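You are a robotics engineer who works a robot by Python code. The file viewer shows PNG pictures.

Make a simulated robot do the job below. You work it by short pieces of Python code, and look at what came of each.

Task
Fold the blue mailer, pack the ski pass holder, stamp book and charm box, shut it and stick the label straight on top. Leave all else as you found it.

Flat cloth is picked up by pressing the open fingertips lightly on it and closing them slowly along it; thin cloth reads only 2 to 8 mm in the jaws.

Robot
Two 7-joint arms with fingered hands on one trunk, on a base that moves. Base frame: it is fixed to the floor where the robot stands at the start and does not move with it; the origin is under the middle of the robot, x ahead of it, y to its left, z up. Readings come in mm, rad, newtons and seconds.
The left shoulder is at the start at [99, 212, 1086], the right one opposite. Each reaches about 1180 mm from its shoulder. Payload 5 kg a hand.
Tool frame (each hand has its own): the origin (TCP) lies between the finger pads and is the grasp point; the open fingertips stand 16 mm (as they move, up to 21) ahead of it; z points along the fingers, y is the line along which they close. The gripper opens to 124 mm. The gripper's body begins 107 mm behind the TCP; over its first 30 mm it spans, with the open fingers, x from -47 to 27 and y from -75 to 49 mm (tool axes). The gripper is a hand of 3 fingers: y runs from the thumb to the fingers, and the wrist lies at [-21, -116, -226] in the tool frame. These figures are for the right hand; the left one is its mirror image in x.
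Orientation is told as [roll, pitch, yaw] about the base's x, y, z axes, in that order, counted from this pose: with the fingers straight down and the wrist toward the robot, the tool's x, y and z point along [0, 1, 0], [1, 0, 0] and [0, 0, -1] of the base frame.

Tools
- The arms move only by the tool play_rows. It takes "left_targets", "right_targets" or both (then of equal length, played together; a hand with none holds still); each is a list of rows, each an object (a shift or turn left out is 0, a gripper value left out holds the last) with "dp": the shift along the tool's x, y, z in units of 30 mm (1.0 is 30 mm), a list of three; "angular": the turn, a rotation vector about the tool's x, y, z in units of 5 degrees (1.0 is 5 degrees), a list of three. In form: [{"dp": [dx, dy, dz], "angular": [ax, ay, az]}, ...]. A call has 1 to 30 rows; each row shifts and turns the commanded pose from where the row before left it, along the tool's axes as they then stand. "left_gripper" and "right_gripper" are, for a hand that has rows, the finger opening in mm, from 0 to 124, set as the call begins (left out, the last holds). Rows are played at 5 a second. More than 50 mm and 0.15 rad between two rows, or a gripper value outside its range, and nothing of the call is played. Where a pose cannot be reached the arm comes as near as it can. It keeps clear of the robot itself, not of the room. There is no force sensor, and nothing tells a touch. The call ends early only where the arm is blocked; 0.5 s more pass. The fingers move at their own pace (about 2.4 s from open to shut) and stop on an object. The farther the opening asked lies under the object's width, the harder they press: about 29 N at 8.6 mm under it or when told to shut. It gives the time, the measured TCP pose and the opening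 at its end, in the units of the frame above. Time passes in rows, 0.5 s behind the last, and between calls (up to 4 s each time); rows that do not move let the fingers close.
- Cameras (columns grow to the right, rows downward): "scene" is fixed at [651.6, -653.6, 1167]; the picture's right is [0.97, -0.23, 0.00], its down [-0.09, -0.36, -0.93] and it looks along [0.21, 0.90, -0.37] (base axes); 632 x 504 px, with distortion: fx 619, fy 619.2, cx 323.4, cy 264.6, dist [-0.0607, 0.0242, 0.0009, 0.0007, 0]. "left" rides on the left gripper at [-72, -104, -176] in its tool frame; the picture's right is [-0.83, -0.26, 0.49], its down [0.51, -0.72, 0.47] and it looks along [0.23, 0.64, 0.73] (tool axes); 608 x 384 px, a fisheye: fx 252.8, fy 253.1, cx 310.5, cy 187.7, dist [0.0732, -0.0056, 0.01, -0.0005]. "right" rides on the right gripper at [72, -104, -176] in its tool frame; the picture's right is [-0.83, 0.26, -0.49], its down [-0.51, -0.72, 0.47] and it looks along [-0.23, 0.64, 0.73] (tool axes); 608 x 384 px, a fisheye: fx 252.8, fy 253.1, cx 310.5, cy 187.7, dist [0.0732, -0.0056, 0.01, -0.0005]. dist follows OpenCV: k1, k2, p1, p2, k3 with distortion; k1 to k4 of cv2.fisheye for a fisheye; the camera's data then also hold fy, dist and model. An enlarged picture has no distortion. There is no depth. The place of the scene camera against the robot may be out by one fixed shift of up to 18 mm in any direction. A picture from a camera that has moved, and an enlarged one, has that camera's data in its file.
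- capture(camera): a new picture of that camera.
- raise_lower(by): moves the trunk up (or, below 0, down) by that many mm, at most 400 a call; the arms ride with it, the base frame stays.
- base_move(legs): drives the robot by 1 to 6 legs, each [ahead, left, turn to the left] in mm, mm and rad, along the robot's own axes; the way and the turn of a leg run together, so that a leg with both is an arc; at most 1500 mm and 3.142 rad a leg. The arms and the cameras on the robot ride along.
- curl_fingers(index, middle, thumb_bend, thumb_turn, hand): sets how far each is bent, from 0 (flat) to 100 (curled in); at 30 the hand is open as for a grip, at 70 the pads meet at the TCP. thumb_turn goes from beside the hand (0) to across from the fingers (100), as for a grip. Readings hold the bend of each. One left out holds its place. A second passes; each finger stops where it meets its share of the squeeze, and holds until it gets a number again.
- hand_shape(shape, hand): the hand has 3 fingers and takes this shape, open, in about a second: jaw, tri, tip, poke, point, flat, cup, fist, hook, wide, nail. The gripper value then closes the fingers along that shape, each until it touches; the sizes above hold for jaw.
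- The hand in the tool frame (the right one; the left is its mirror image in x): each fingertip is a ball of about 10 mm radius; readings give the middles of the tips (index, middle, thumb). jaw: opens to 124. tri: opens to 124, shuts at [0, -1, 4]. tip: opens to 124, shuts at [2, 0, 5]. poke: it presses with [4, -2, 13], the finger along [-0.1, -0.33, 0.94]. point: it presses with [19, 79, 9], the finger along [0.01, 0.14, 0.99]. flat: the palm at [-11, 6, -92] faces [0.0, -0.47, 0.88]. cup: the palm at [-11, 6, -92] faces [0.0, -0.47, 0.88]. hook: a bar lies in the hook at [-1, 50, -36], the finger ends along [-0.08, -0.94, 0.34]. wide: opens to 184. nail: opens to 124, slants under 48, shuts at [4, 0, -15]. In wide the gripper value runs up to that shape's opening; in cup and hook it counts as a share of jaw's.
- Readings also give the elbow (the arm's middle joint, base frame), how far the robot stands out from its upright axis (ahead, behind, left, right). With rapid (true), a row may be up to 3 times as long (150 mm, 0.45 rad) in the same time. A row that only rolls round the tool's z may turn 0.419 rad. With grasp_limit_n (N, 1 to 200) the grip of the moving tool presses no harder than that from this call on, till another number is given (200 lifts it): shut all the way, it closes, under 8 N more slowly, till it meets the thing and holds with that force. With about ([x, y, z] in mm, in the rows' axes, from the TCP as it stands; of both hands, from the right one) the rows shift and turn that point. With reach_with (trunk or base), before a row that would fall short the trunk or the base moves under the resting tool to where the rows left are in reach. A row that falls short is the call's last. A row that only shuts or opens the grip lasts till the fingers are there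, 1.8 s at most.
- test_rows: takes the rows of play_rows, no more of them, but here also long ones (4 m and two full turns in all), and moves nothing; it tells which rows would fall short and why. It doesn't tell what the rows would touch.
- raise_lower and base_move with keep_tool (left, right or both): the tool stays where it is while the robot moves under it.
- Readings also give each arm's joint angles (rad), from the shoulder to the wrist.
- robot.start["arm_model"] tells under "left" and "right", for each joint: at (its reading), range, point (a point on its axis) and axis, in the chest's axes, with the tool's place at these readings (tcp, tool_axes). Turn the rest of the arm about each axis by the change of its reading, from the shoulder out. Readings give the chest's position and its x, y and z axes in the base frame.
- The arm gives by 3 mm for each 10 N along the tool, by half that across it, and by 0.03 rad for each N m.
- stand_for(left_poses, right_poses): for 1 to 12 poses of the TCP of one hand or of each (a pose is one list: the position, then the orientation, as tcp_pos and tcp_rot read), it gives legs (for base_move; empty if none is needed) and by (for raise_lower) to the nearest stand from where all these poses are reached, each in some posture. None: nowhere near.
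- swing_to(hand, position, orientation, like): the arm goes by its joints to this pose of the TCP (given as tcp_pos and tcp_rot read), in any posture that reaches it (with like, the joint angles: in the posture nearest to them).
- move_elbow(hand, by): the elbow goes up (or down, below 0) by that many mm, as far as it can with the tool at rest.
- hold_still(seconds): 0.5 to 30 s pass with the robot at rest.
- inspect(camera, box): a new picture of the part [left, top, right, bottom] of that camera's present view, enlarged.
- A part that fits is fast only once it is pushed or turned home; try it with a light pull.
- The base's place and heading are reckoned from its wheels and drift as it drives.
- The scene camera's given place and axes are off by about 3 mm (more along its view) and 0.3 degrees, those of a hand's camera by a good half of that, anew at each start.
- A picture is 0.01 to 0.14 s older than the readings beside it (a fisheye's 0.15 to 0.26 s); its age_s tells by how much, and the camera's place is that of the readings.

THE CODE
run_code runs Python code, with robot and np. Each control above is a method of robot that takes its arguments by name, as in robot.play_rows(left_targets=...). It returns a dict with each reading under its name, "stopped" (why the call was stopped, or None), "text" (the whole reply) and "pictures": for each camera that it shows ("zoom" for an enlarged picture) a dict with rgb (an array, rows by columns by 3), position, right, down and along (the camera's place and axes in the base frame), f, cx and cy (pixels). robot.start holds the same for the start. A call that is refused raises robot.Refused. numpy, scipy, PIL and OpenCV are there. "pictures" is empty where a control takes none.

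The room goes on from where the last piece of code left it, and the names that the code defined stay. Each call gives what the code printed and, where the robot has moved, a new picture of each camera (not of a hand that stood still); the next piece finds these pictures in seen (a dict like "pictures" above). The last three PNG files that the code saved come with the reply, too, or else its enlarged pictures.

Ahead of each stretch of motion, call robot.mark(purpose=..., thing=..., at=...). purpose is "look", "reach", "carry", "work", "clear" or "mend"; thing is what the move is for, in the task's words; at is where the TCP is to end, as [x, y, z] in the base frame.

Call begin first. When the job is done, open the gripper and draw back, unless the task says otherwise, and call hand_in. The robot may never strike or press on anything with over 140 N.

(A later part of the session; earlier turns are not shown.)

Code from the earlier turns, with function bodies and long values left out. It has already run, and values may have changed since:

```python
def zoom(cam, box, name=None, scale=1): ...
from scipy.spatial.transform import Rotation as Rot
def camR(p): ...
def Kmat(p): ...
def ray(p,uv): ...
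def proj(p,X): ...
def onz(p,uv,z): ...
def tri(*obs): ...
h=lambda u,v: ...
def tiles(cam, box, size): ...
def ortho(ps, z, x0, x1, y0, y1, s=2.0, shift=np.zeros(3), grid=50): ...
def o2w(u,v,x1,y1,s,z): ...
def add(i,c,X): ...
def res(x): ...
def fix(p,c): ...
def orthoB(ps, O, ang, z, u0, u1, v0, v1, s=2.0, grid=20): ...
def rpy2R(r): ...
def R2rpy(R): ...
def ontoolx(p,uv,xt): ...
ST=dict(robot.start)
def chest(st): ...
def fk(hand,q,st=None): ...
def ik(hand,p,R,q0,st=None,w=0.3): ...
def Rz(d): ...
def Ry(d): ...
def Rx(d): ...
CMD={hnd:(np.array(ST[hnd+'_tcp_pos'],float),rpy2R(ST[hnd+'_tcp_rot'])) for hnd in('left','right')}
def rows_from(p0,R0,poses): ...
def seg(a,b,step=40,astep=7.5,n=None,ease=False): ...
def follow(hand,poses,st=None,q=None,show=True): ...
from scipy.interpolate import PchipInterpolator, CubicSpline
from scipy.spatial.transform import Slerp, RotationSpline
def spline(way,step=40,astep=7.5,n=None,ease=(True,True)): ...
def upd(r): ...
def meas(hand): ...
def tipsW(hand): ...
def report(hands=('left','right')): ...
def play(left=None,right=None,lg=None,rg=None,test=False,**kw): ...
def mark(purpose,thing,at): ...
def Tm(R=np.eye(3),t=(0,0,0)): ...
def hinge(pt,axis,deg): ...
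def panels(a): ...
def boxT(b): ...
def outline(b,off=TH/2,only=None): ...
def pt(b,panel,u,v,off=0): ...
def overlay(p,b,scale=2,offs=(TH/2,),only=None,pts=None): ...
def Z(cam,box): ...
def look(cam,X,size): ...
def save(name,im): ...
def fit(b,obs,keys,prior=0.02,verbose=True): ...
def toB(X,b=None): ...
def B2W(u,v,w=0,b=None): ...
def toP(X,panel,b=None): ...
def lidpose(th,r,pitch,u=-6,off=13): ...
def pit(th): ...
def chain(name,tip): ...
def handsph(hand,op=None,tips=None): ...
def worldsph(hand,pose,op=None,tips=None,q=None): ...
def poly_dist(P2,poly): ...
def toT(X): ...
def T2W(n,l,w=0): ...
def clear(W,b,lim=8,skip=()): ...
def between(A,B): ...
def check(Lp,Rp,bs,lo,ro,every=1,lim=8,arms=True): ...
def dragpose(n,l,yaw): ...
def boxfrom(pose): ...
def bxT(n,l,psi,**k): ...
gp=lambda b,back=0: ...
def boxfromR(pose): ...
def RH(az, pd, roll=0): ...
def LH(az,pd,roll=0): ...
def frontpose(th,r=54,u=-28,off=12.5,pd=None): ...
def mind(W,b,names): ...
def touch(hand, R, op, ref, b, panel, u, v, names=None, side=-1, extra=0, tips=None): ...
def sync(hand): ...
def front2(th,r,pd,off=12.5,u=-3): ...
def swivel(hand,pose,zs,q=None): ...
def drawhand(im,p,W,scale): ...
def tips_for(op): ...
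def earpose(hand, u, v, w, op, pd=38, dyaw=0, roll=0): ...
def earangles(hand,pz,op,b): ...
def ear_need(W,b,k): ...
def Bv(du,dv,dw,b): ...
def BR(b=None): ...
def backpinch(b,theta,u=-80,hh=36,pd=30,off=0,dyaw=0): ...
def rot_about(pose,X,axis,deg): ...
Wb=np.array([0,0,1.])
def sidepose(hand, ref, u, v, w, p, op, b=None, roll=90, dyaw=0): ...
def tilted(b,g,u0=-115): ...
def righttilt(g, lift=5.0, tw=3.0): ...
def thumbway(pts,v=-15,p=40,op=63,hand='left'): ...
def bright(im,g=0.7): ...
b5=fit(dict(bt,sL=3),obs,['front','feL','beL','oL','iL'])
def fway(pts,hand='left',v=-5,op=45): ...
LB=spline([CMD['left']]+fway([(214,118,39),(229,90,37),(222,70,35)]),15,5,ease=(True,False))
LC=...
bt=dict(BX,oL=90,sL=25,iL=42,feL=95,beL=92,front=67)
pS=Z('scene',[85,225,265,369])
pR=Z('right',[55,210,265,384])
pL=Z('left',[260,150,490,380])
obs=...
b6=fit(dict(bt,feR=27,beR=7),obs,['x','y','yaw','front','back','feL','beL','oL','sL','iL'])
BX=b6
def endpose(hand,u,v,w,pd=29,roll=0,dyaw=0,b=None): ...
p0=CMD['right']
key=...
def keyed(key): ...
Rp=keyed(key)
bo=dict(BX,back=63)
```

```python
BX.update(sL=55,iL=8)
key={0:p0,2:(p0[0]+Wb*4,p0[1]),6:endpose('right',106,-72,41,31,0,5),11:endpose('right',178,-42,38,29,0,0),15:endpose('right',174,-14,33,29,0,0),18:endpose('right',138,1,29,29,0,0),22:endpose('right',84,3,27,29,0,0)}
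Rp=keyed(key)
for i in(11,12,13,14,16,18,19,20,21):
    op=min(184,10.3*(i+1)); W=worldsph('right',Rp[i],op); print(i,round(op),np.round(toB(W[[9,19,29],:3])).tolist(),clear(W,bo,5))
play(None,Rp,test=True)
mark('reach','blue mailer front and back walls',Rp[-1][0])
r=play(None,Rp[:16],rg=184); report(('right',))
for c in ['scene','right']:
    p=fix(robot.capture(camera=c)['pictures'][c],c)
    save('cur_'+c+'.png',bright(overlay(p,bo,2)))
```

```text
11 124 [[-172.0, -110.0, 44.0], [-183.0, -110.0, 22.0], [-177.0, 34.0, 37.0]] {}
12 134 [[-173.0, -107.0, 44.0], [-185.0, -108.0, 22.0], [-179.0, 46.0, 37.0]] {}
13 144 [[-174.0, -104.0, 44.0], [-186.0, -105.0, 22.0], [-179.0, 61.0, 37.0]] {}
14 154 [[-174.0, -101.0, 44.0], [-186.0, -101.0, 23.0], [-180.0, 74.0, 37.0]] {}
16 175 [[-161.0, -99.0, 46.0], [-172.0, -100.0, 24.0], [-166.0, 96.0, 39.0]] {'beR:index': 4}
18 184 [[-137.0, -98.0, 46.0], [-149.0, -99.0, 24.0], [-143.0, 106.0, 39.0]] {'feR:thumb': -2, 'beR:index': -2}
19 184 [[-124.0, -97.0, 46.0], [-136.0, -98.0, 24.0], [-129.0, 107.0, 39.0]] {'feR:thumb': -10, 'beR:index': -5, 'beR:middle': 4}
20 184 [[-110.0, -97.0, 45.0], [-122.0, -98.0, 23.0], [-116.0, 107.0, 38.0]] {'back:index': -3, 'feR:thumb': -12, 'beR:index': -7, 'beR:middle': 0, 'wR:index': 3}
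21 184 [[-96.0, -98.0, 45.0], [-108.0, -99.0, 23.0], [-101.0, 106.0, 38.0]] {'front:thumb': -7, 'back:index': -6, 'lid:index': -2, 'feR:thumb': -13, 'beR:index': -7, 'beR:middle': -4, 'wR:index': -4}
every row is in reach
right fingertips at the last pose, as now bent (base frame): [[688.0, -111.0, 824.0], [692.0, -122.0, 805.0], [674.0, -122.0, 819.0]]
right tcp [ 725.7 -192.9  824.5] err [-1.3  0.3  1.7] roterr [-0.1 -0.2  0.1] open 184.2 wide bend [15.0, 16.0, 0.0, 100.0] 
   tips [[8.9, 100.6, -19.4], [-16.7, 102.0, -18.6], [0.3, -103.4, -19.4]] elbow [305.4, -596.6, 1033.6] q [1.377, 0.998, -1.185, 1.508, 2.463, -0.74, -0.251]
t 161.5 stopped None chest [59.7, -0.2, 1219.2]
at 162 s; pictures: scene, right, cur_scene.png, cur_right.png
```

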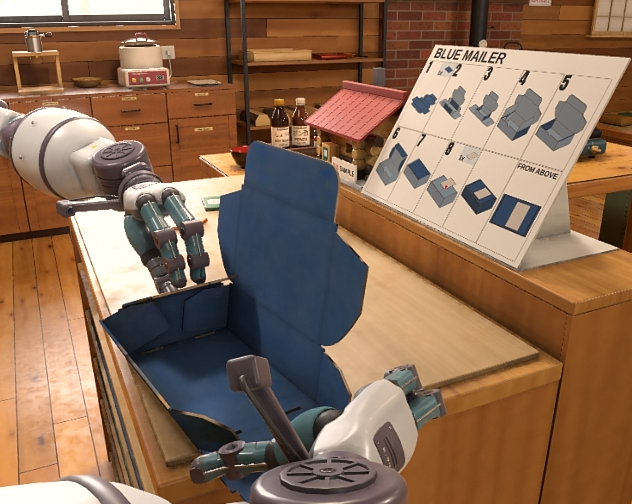

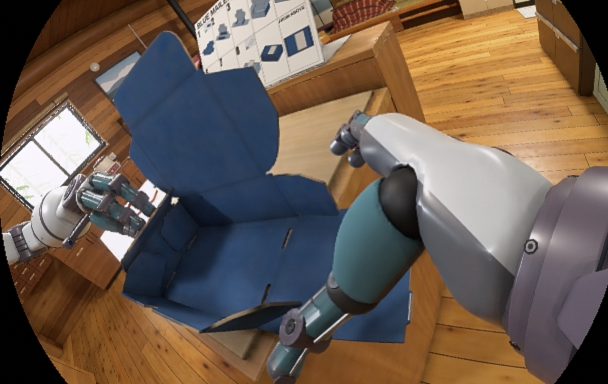

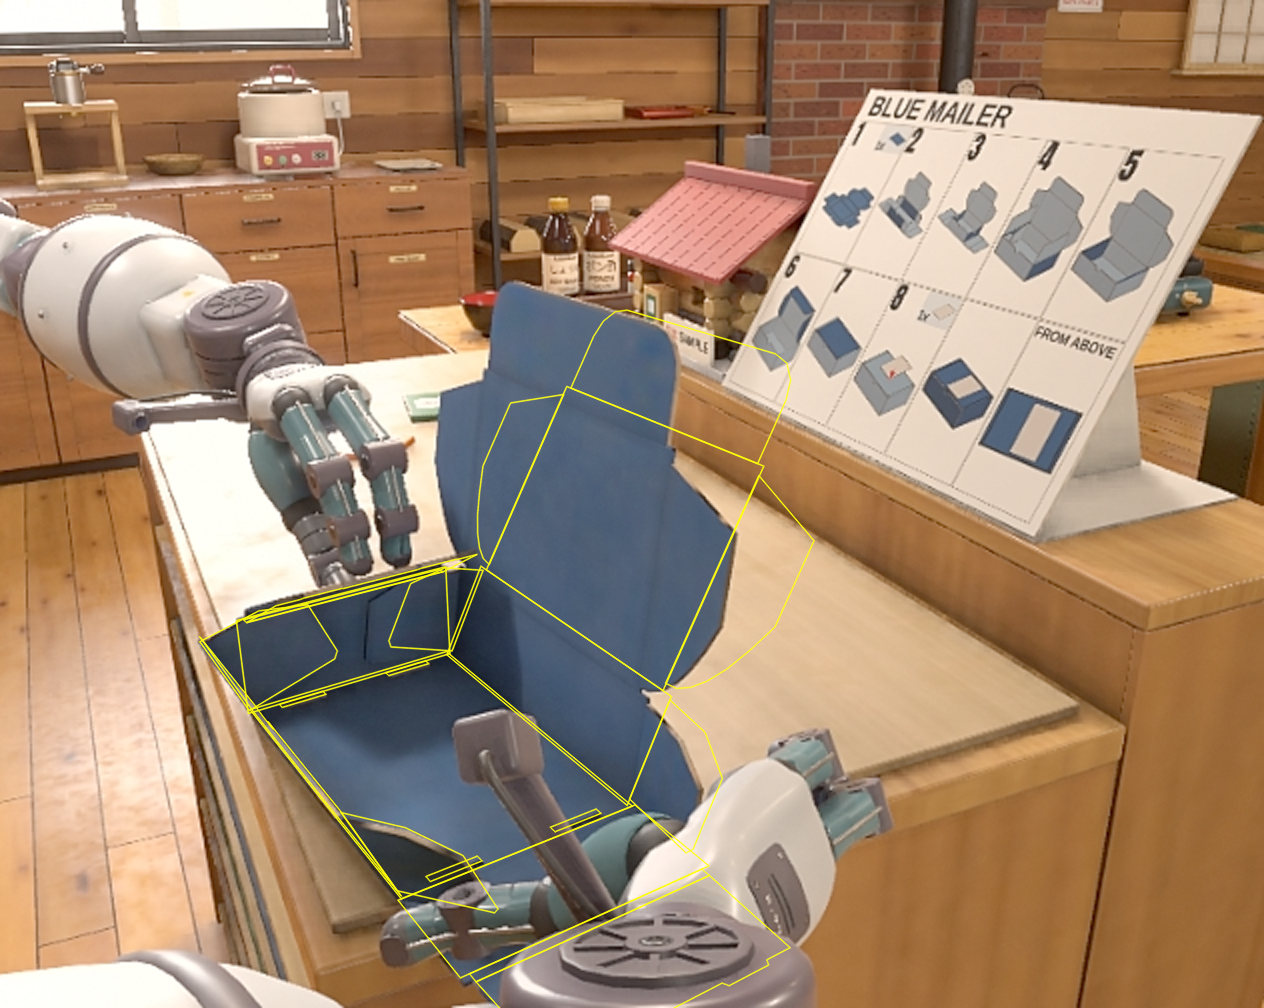

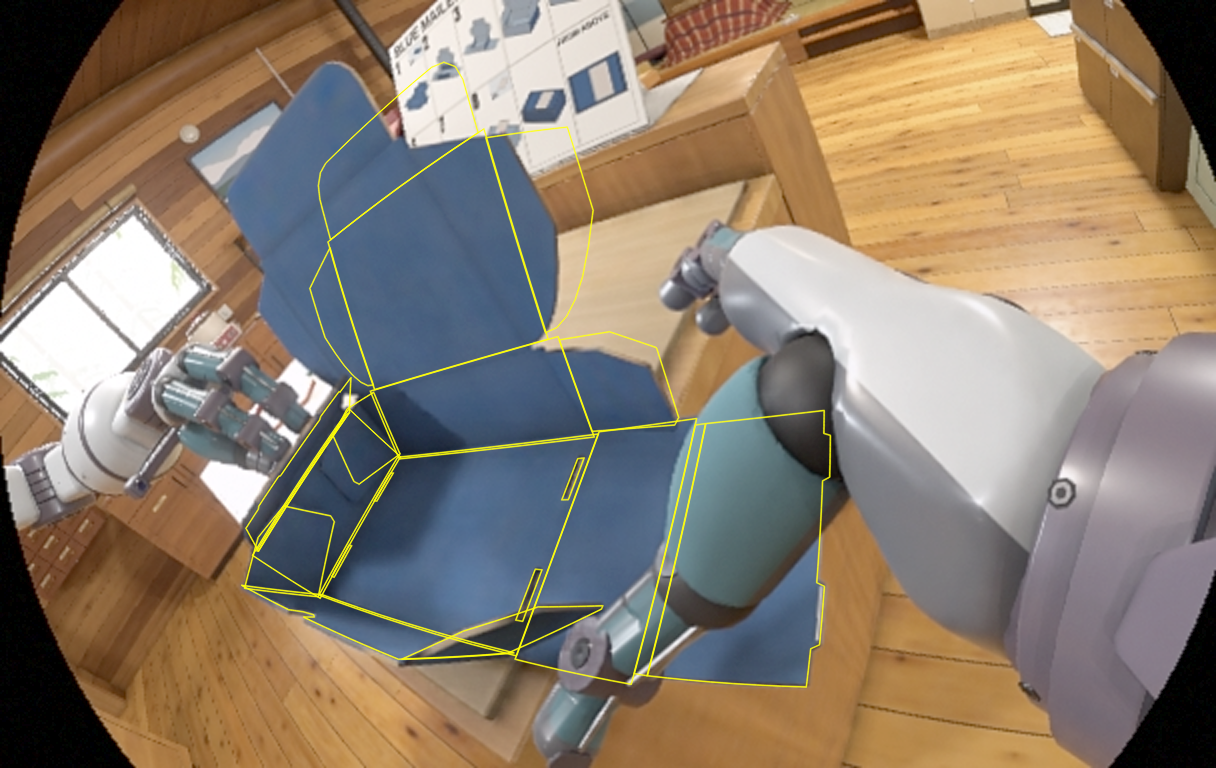

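```python
BX['back']=80
Rp=spline([CMD['right'],endpose('right',140,8,30),endpose('right',88,11,28)],16,5)
for pz in Rp: W=worldsph('right',pz,184); print(np.round(toB(W[[9,19,29],:3])).tolist(),clear(W,BX,5))
r=play(None,Rp)
R2=spline([CMD['right'],endpose('right',94,0,37)],3,5,n=6)
mark('work','blue mailer front and back walls',R2[-1][0])
r=play(None,R2+[R2[-1]]*2,rg=138,grasp_limit_n=10); upd(robot.hold_still(seconds=0.5)); report()
print(np.round(toB(tipsW('right')),1).tolist())
bt=dict(BX,front=88,back=88,feL=92,beL=92,oL=90)
for c in ['scene','right']:
    p=fix(robot.capture(camera=c)['pictures'][c],c)
    save('cur_'+c+'.png',bright(overlay(p,bt,2)))
```

```text
[[-172.0, -104.0, 49.0], [-184.0, -105.0, 27.0], [-178.0, 100.0, 42.0]] {}
[[-160.0, -96.0, 48.0], [-171.0, -97.0, 27.0], [-165.0, 107.0, 41.0]] {}
[[-146.0, -92.0, 48.0], [-157.0, -92.0, 26.0], [-151.0, 112.0, 41.0]] {}
[[-131.0, -89.0, 47.0], [-143.0, -90.0, 25.0], [-136.0, 115.0, 40.0]] {'feR:thumb': 0, 'beR:index': 4}
[[-116.0, -88.0, 46.0], [-128.0, -89.0, 25.0], [-122.0, 115.0, 40.0]] {'feR:thumb': -9, 'beR:index': -2}
[[-105.0, -89.0, 46.0], [-117.0, -90.0, 24.0], [-110.0, 114.0, 39.0]] {'front:thumb': 3, 'back:index': 3, 'feR:thumb': -14, 'beR:index': -4, 'beR:middle': -3}
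[[-100.0, -90.0, 46.0], [-112.0, -91.0, 24.0], [-105.0, 114.0, 39.0]] {'front:thumb': -2, 'back:index': 3, 'feR:thumb': -12, 'beR:index': -4, 'beR:middle': -6, 'wR:index': 4}
left tcp [626.4  53.5 867.6] err [0.6 0.1 0.8] roterr [-0.2 -0.1 -0.2] open 45.1 wide bend [55.0, 55.0, 55.0, 100.0] 
   tips [[-7.7, 31.8, 4.4], [16.1, 32.7, 5.0], [0.9, -32.3, 2.1]] elbow [261.9, 607.0, 1005.6] q [1.178, 1.03, -1.058, 2.016, -0.805, 0.325, 1.822]
right tcp [ 693.5 -131.1  828.1] err [ 0.5 -1.9 -0.1] roterr [ 0.2 -0.2  0.1] open 167.0 wide bend [22.0, 23.0, 0.0, 100.0] 
   tips [[7.3, 90.0, -10.2], [-14.8, 87.2, -6.2], [-0.7, -93.9, -14.1]] elbow [303.4, -594.3, 1033.3] q [1.377, 1.002, -1.232, 1.663, 2.384, -0.595, -0.15]
t 165.7 stopped None chest [60.5, 0.7, 1219.9]
[[-101.2, -89.7, 50.0], [-108.4, -87.0, 28.7], [-108.8, 94.2, 44.1]]
at 166 s; pictures: scene, right, cur_scene.png, cur_right.png
```

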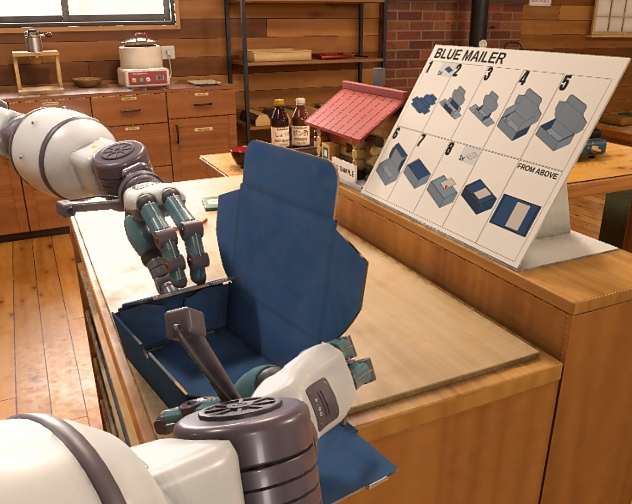

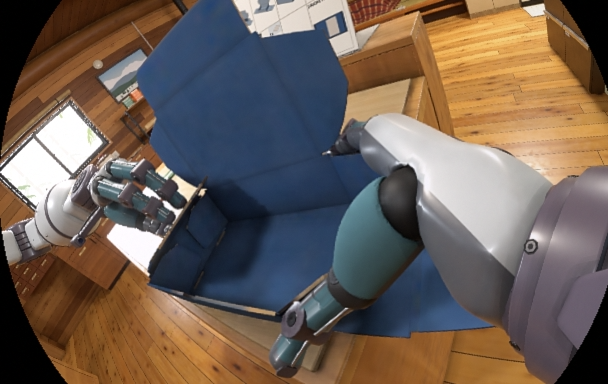

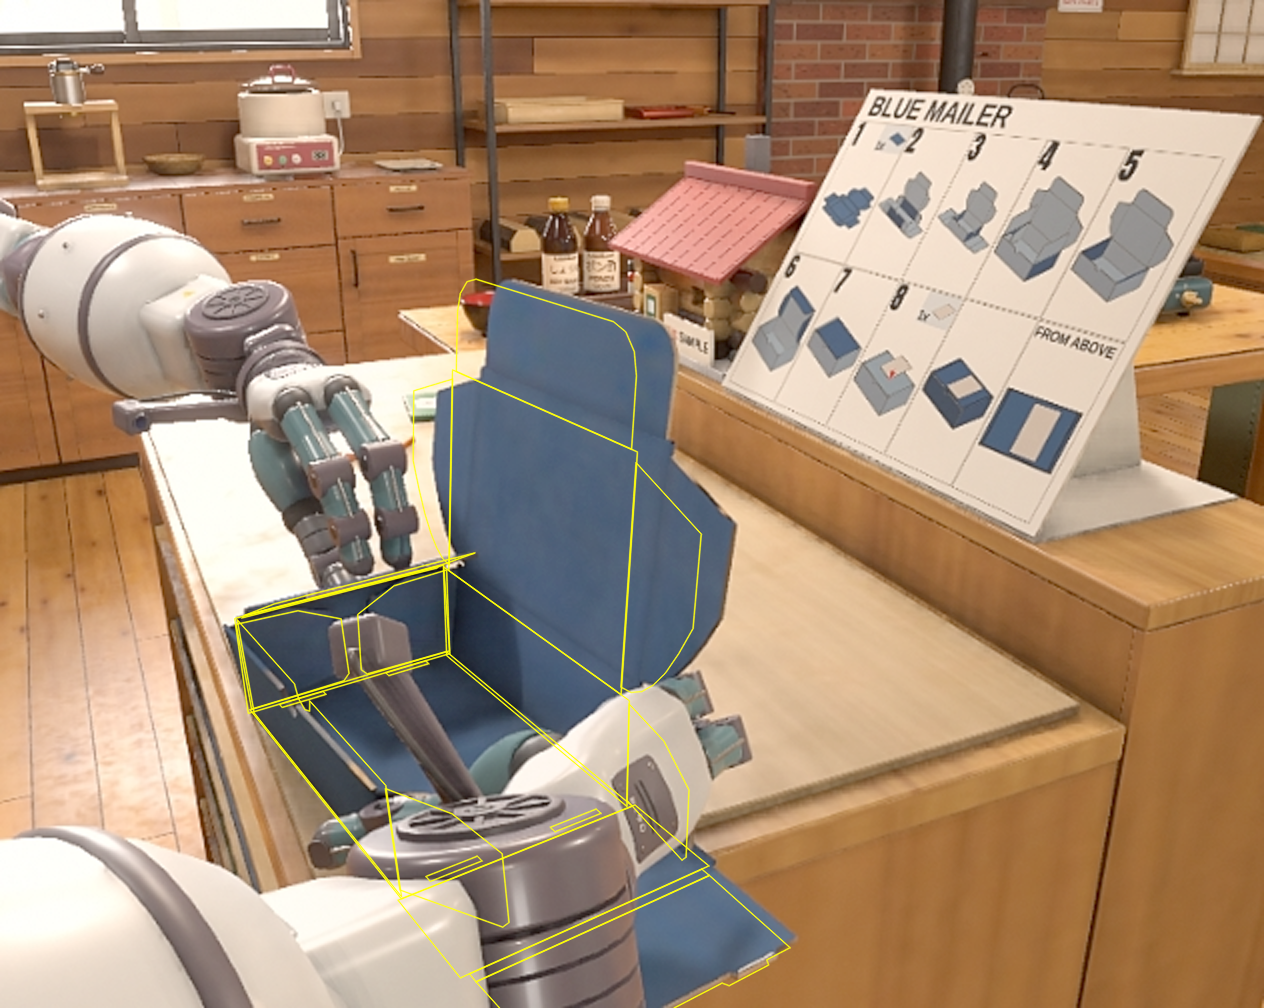

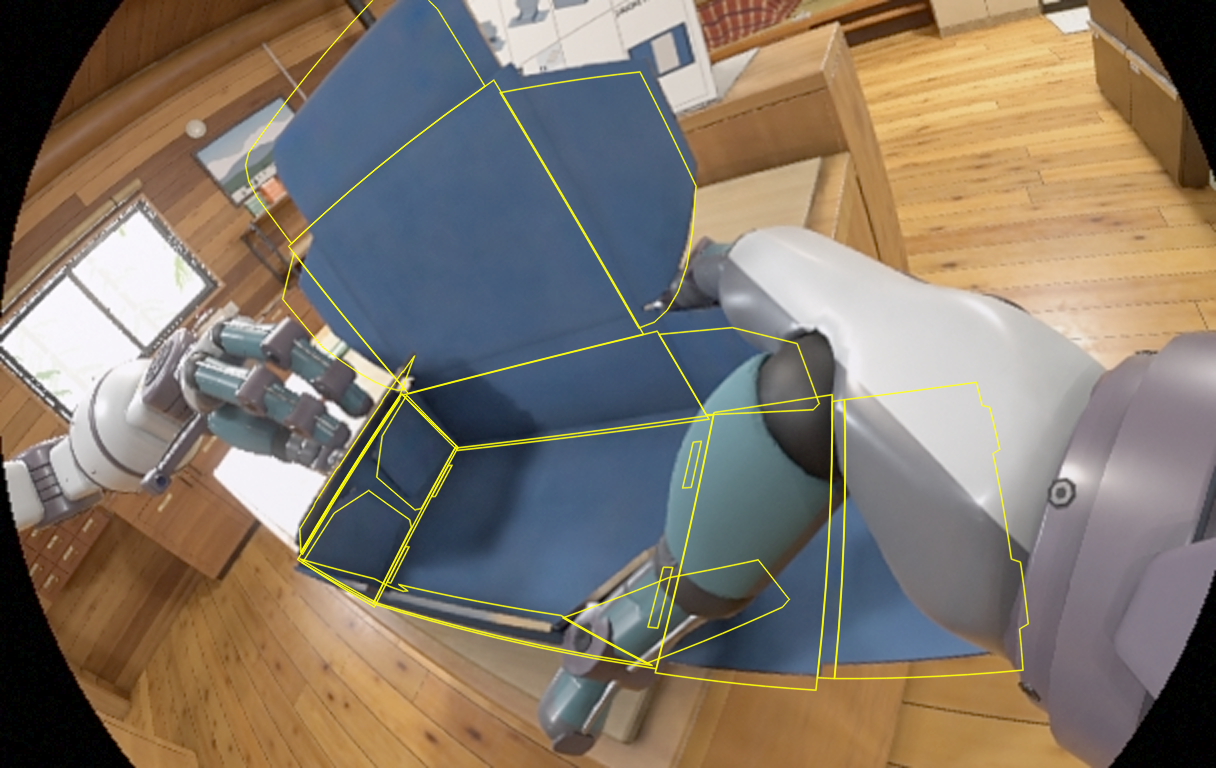

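```python
pS=Z('scene',[95,265,335,457]); pR=Z('right',[120,130,380,350]); pL=Z('left',[260,150,490,380])
for n,p in(('s',pS),('r',pR),('l',pL)): save('z_'+n+'.png',bright(overlay(p,None,2)))
t=robot.test_rows(right_targets=[{'dp':[0,0,0],'angular':[0,0,0]}])['text']; T=np.array(eval(t[t.index('[['):t.index(']]')+2])); print(np.round(toB(T),1))
```

```text
[[ -99.3  -90.7   51.2]
 [-106.7  -87.6   29.2]
 [-107.1   94.9   45.2]]
at 166 s; pictures: scene, z_s.png, z_r.png, z_l.png
```

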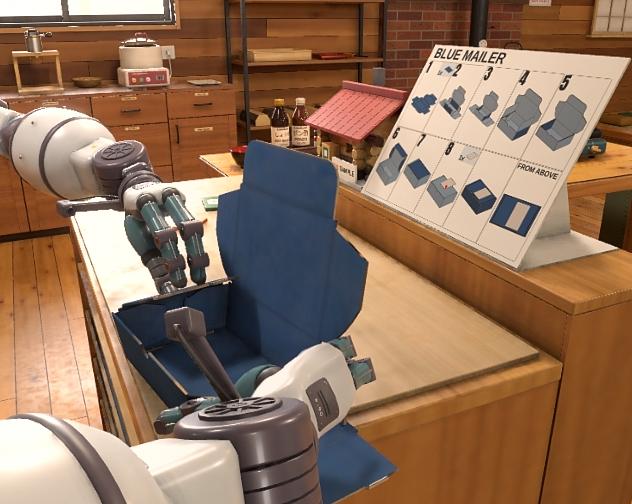

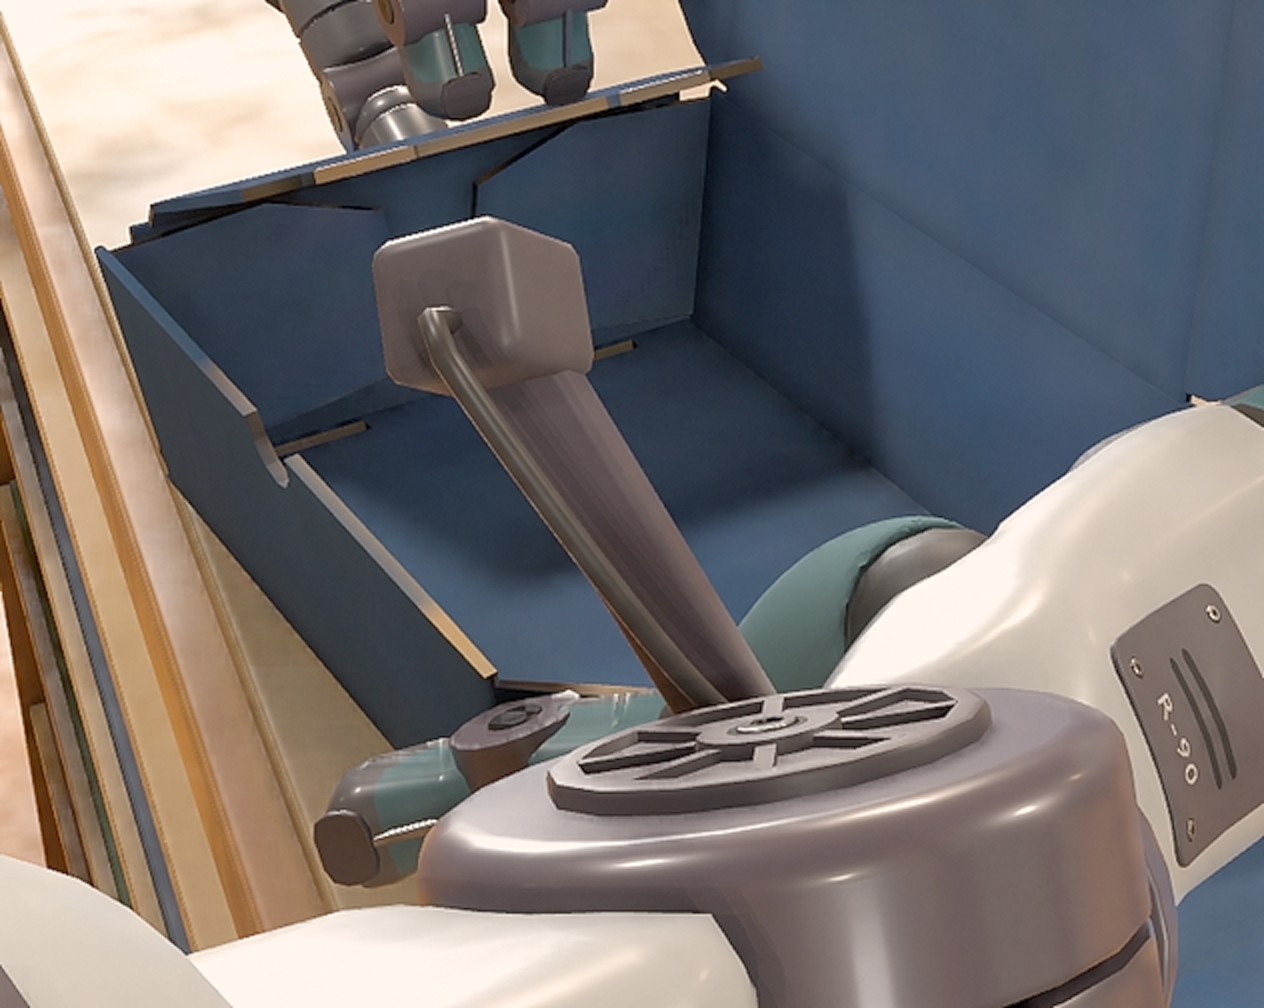

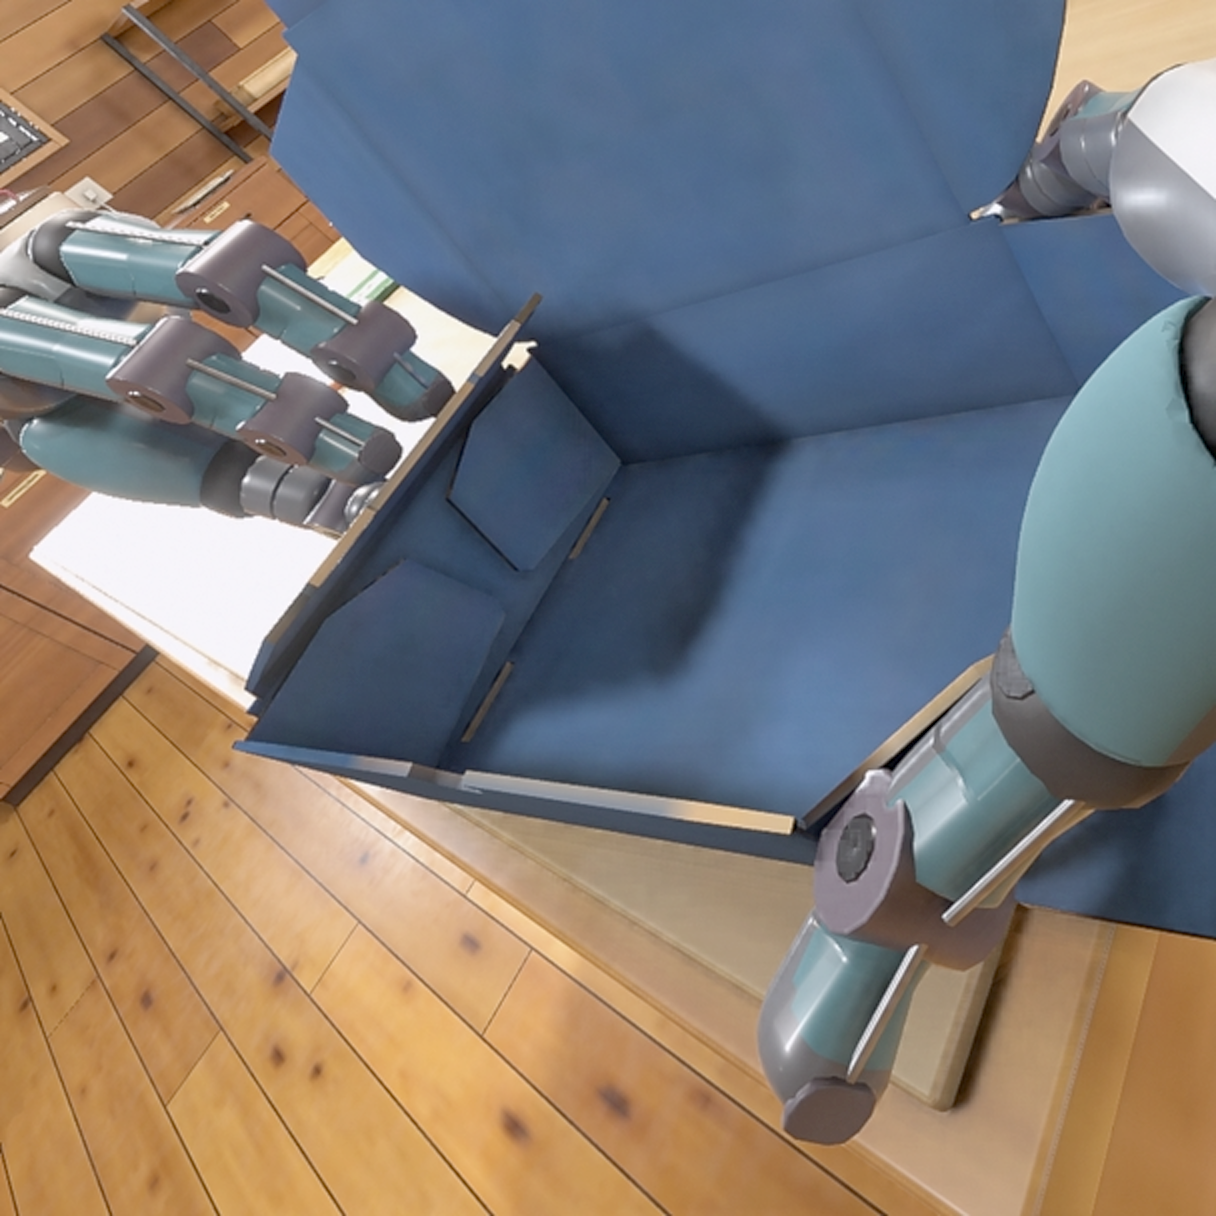

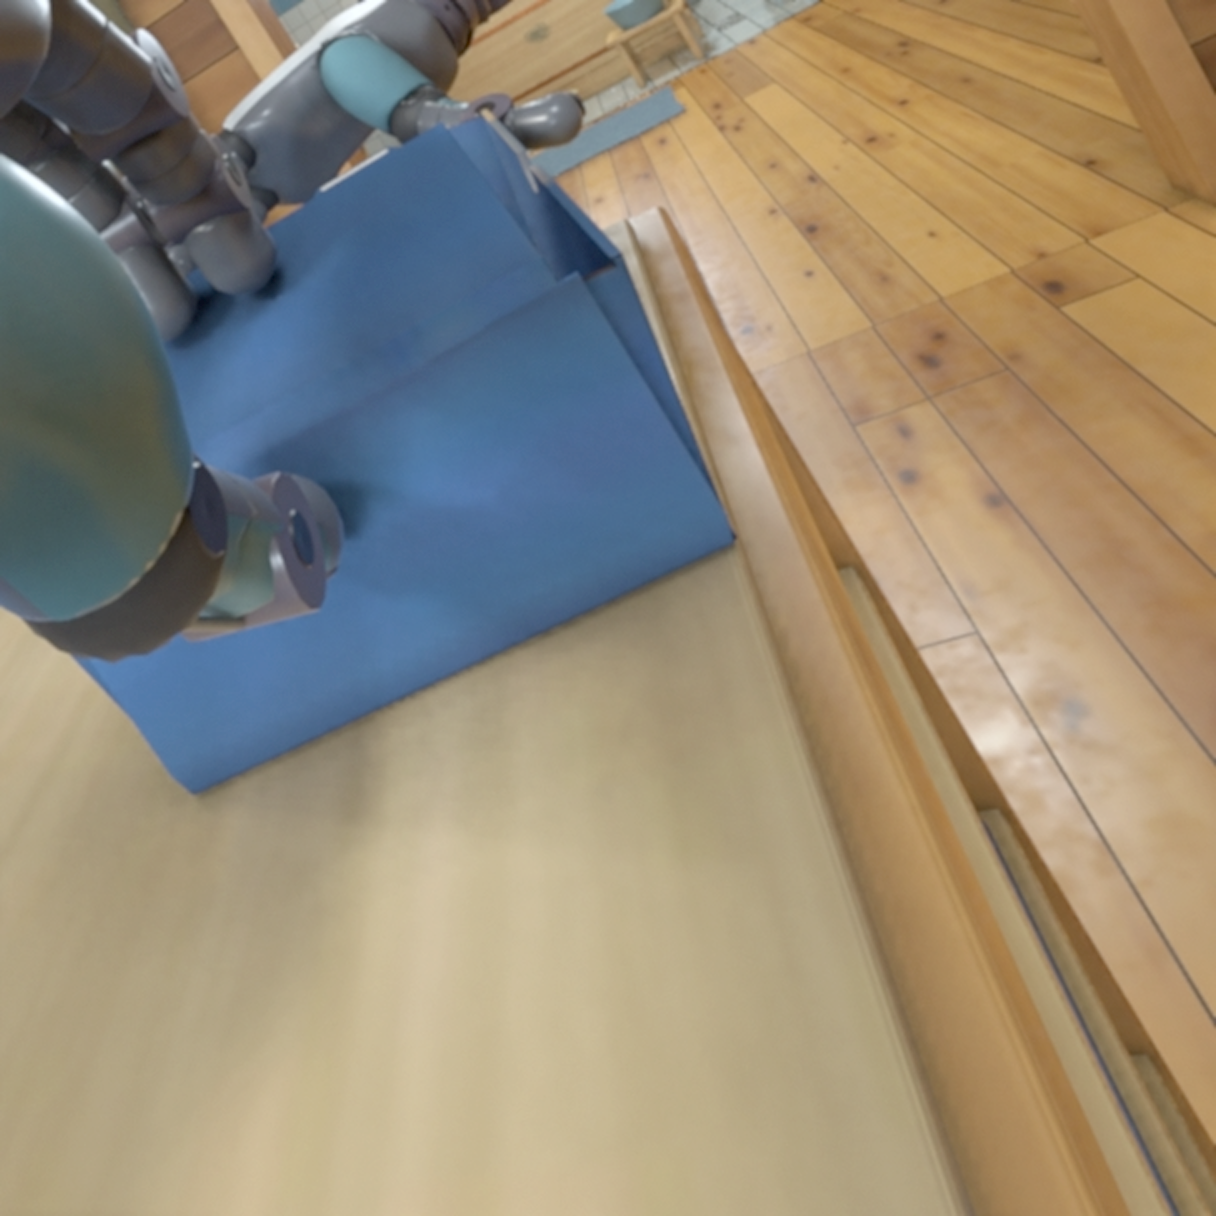

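```python
obs=[(pS,'front',105,129,-1,(95,249)),(pS,'front',-105,129,-1,(487,680)),(pS,'feL',167.3,111.7,1,(385,211)),(pS,'feL',142,124.8,1,(266,204)),(pS,'beL',167.3,-111.7,1,(478,187)),(pS,'beL',142,-124.8,1,(578,122)),(pS,'base',101.6,-49,1,(635,346)),(pS,'base',101.6,21,1,(366,426)),(pS,'oL',171.5,67.7,-1,(131,226)),(pS,'back',-105,-129,1,(1190,402)),(pS,'iL',239,-61,1,(760,68)),
(pR,'front',105,129,1,(237,742)),(pR,'front',-105,129,1,(794,818)),(pR,'base',101.6,49,1,(466,741)),(pR,'base',101.6,21,1,(512,663)),(pR,'base',101.6,-49,1,(605,499)),(pR,'base',101.6,-21,1,(573,558)),(pR,'back',105,-129,1,(533,345)),(pR,'back',-105,-129,1,(1002,221)),(pR,'beL',167.3,-111.7,1,(449,497)),(pR,'feL',167.3,111.7,1,(404,559)),(pR,'lid',97.5,-258,1,(284,34)),(pR,'iL',239,-61,1,(541,298)),
(pL,'iL',239,61,-1,(443,123)),(pL,'oL',171.5,67.7,-1,(578,271)),(pL,'oL',108,67.7,-1,(735,540)),(pL,'oL',108,-67.7,-1,(193,793)),(pL,'front',105,129,-1,(620,253))]
b6=fit(dict(BX,front=82,back=82),obs,['x','y','yaw','front','back','lid','feL','beL','oL','iL'])
BX=b6; YW=BX['yaw']; Ub=BR()@np.array([1.,0,0]); Vb=BR()@np.array([0,1.,0])
print(np.round(toB(tipsW('left')),1).tolist(),np.round(toB(tipsW('right')),1).tolist())
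for k,v in(('feL',124.8),('beL',-124.8)): print(k,toB(pt(BX,k,142,v)))
```

```text
{'x': 659.9, 'y': -41.3, 'yaw': 112.6, 'front': 81.2, 'back': 80.3, 'lid': -0.1, 'feL': 92.7, 'beL': 92.9, 'oL': 89.5, 'iL': 11.0} res [0.7 0.7 0.5 0.6 1.5 1.  1.6 1.1 1.3 5.2 0.7 0.6 2.5 1.4 1.  1.4 1.6 4.5 2.  1.1 1.8 2.  1.6 1.6 2.1 0.6 3.7 1.3]
[[74.5, 3.0, 96.4], [72.6, -20.7, 96.5], [122.5, -7.1, 54.2]] [[-101.9, -86.3, 50.0], [-109.1, -83.6, 28.7], [-107.7, 97.6, 44.1]]
feL [[103.2  38.5  63.8]]
beL [[103.2 -39.5  64.2]]
at 166 s; pictures: none, as the robot has not moved
```

```python
pz=(CMD['right'][0]+Bv(2,-2,2,BX),CMD['right'][1])
r=play(None,spline([CMD['right'],pz],1,5,n=3)+[pz]*2,rg=130,grasp_limit_n=17); upd(robot.hold_still(seconds=0.5)); report(('right',))
print(np.round(toB(tipsW('right')),1).tolist())
bt=dict(BX,front=87,back=87)
pS=Z('scene',[95,265,335,457]); pR=Z('right',[120,130,380,350])
for n,p in(('s',pS),('r',pR)): save('z_'+n+'.png',bright(overlay(p,bt,2,only=['base','front','back','lid','slotL1','slotL-1'])))
```

```text
right tcp [ 694.2 -126.5  832.1] err [0.1 0.1 1.9] roterr [ 0.1 -0.1  0.2] open 165.8 wide bend [23.0, 24.0, 0.0, 100.0] 
   tips [[7.7, 88.2, -8.0], [-14.7, 84.5, -4.6], [-1.2, -94.3, -13.6]] elbow [303.9, -595.5, 1036.3] q [1.384, 0.997, -1.236, 1.665, 2.377, -0.592, -0.14]
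t 167.5 stopped None chest [60.5, 0.7, 1219.9]
[[-95.6, -87.0, 53.2], [-103.5, -83.3, 31.9], [-103.7, 95.5, 47.5]]
at 168 s; pictures: scene, right, z_s.png, z_r.png
```

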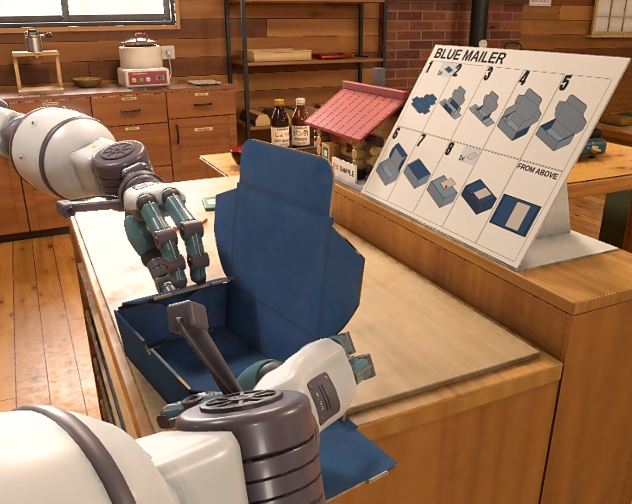

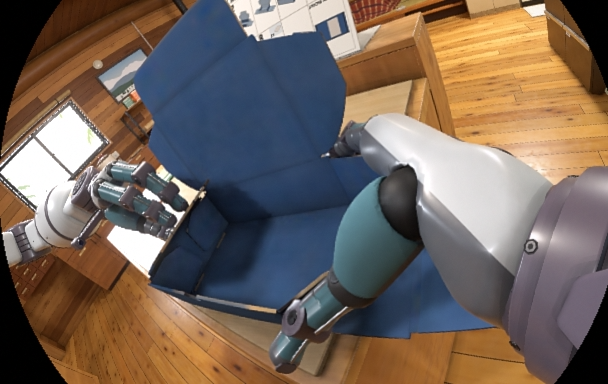

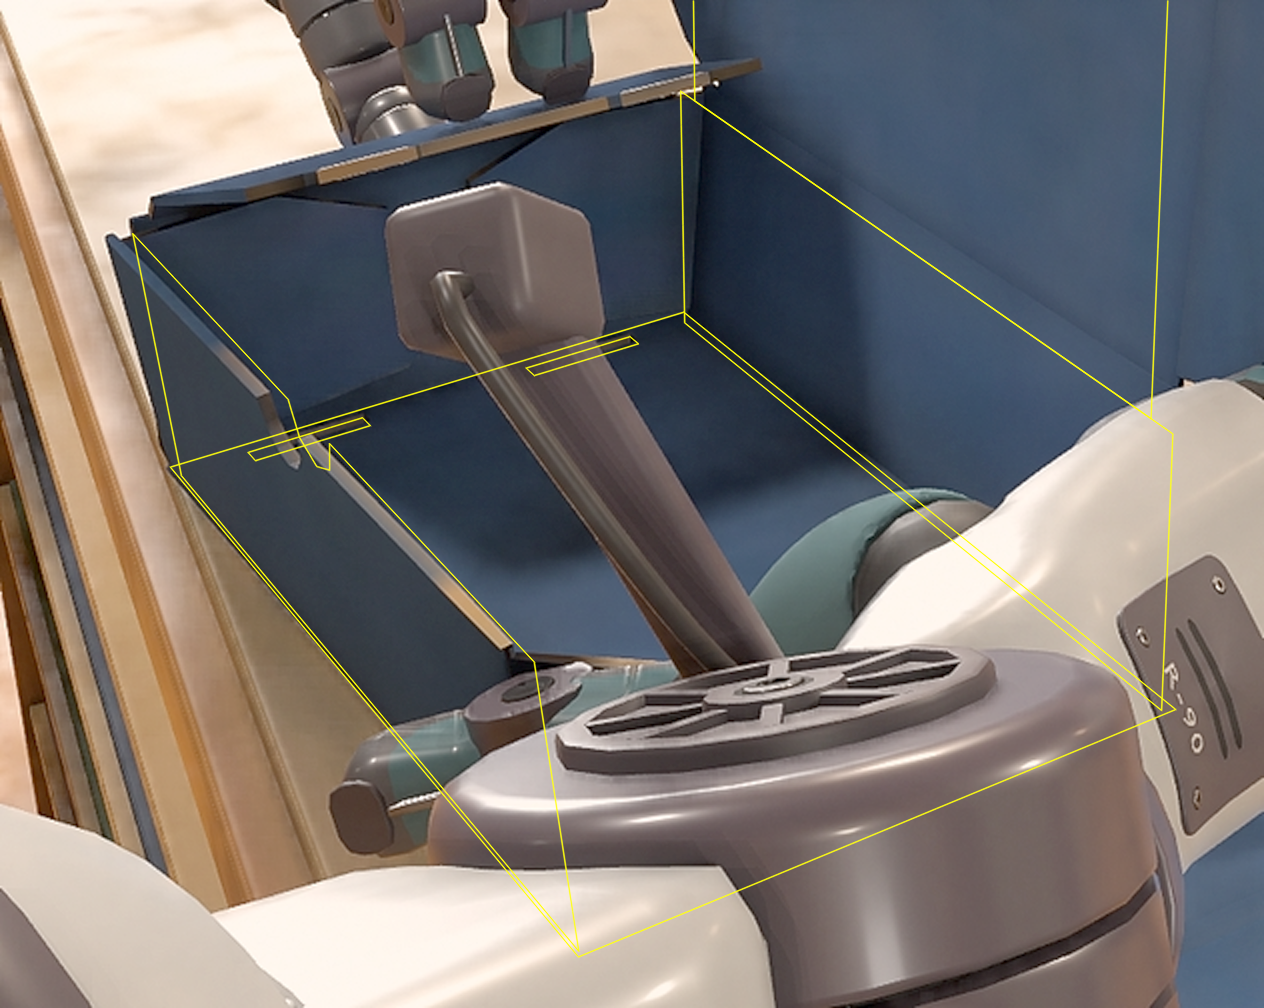

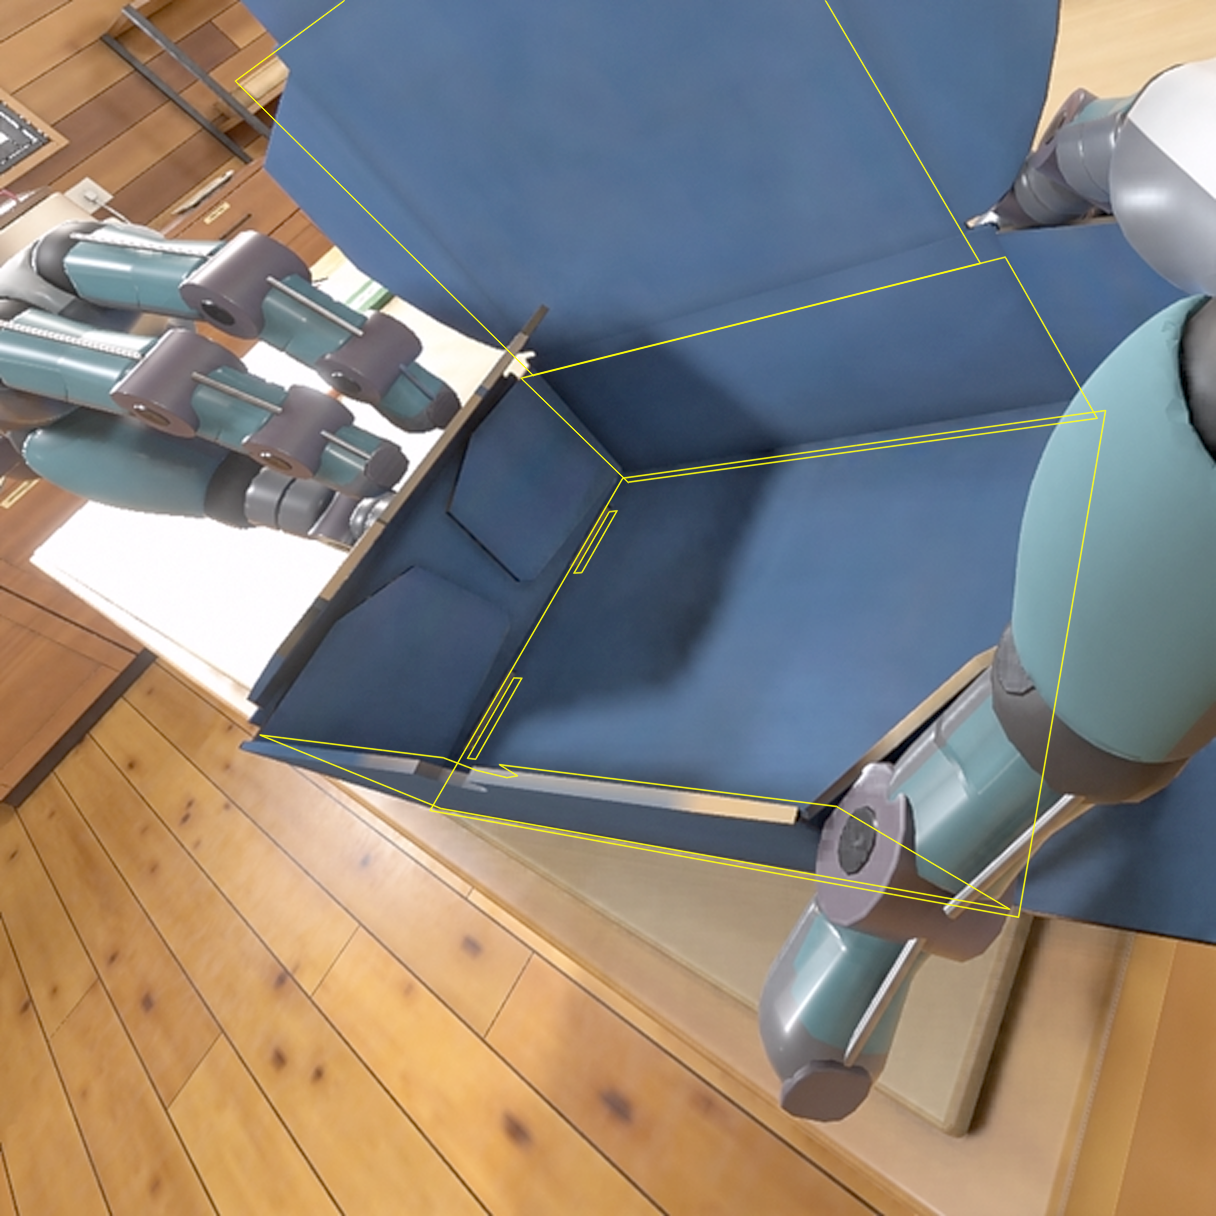

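```python
tl=np.array(ST['left_fingertips']); print(toB(CMD['left'][0]+((tl[0]+tl[1])/2)@CMD['left'][1].T))
LD=spline([CMD['left']]+fway([(65,86,56),(60,73.5,68),(57.5,57,77)],v=-5),8,4.5)
RD=spline([CMD['right'],(CMD['right'][0]-Wb*4,CMD['right'][1])],1,5,n=3)
LE=spline([LD[-1],sidepose('left','tcp',95,-4,39,84,20),sidepose('left','tcp',104.5,-3,31,88,0)],4,3,n=8)
for pz in LD: print(np.round(toB(worldsph('left',pz,45)[[9,19,29],:3])).tolist())
play(LD+LE,RD,test=True)
mark('work','blue mailer left inner wall',LD[-1][0])
r=play(LD,RD); report()
print(np.round(toB(tipsW('left')),1).tolist())
pS=Z('scene',[95,245,295,405]); pR=Z('right',[120,130,380,350])
for n,p in(('s',pS),('r',pR)): save('z_'+n+'.png',bright(overlay(p,None,2)))
```

```text
[[73.6 -8.4 95.6]]
[[72.0, 5.0, 94.0], [71.0, -19.0, 94.0], [122.0, -4.0, 52.0]]
[[68.0, 7.0, 90.0], [67.0, -18.0, 90.0], [120.0, -2.0, 52.0]]
[[65.0, 7.0, 87.0], [65.0, -17.0, 86.0], [120.0, -1.0, 52.0]]
[[63.0, 8.0, 83.0], [63.0, -17.0, 83.0], [120.0, -1.0, 52.0]]
[[61.0, 7.0, 79.0], [61.0, -17.0, 79.0], [121.0, -1.0, 52.0]]
[[60.0, 7.0, 74.0], [60.0, -17.0, 74.0], [121.0, -1.0, 52.0]]
[[59.0, 7.0, 67.0], [59.0, -17.0, 67.0], [121.0, -1.0, 49.0]]
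[[58.0, 7.0, 61.0], [58.0, -17.0, 61.0], [121.0, -1.0, 47.0]]
[[58.0, 7.0, 58.0], [58.0, -17.0, 58.0], [121.0, -1.0, 45.0]]
every row is in reach
left fingertips at the last pose, as now bent (base frame): [[626.0, 23.0, 822.0], [648.0, 32.0, 822.0], [608.0, 87.0, 822.0]]
right fingertips at the last pose, as now bent (base frame): [[777.0, -96.0, 838.0], [778.0, -105.0, 817.0], [612.0, -173.0, 832.0]]
left tcp [625.4  41.5 848.3] err [-1.2 -0.7  2.6] roterr [-0.2  0.  -0.3] open 45.6 wide bend [55.0, 56.0, 55.0, 100.0] 
   tips [[-7.7, 31.8, 4.4], [16.1, 32.7, 5.0], [-0.5, -33.1, 2.2]] elbow [352.7, 576.8, 1066.5] q [1.573, 0.942, -1.346, 2.063, -1.812, 0.67, 3.002]
right tcp [ 694.5 -126.5  827.2] err [0.4 0.1 1. ] roterr [ 0.1 -0.1  0.3] open 165.7 wide bend [23.0, 24.0, 0.0, 100.0] 
   tips [[7.7, 88.2, -8.0], [-14.7, 84.5, -4.6], [-1.2, -94.3, -13.6]] elbow [303.9, -594.5, 1031.3] q [1.374, 0.991, -1.232, 1.656, 2.381, -0.597, -0.15]
t 169.8 stopped None chest [60.5, 1.4, 1221.6]
[[57.8, 7.9, 61.5], [56.7, -15.9, 61.1], [121.4, 0.3, 48.8]]
at 170 s; pictures: scene, right, left, z_s.png, z_r.png
```

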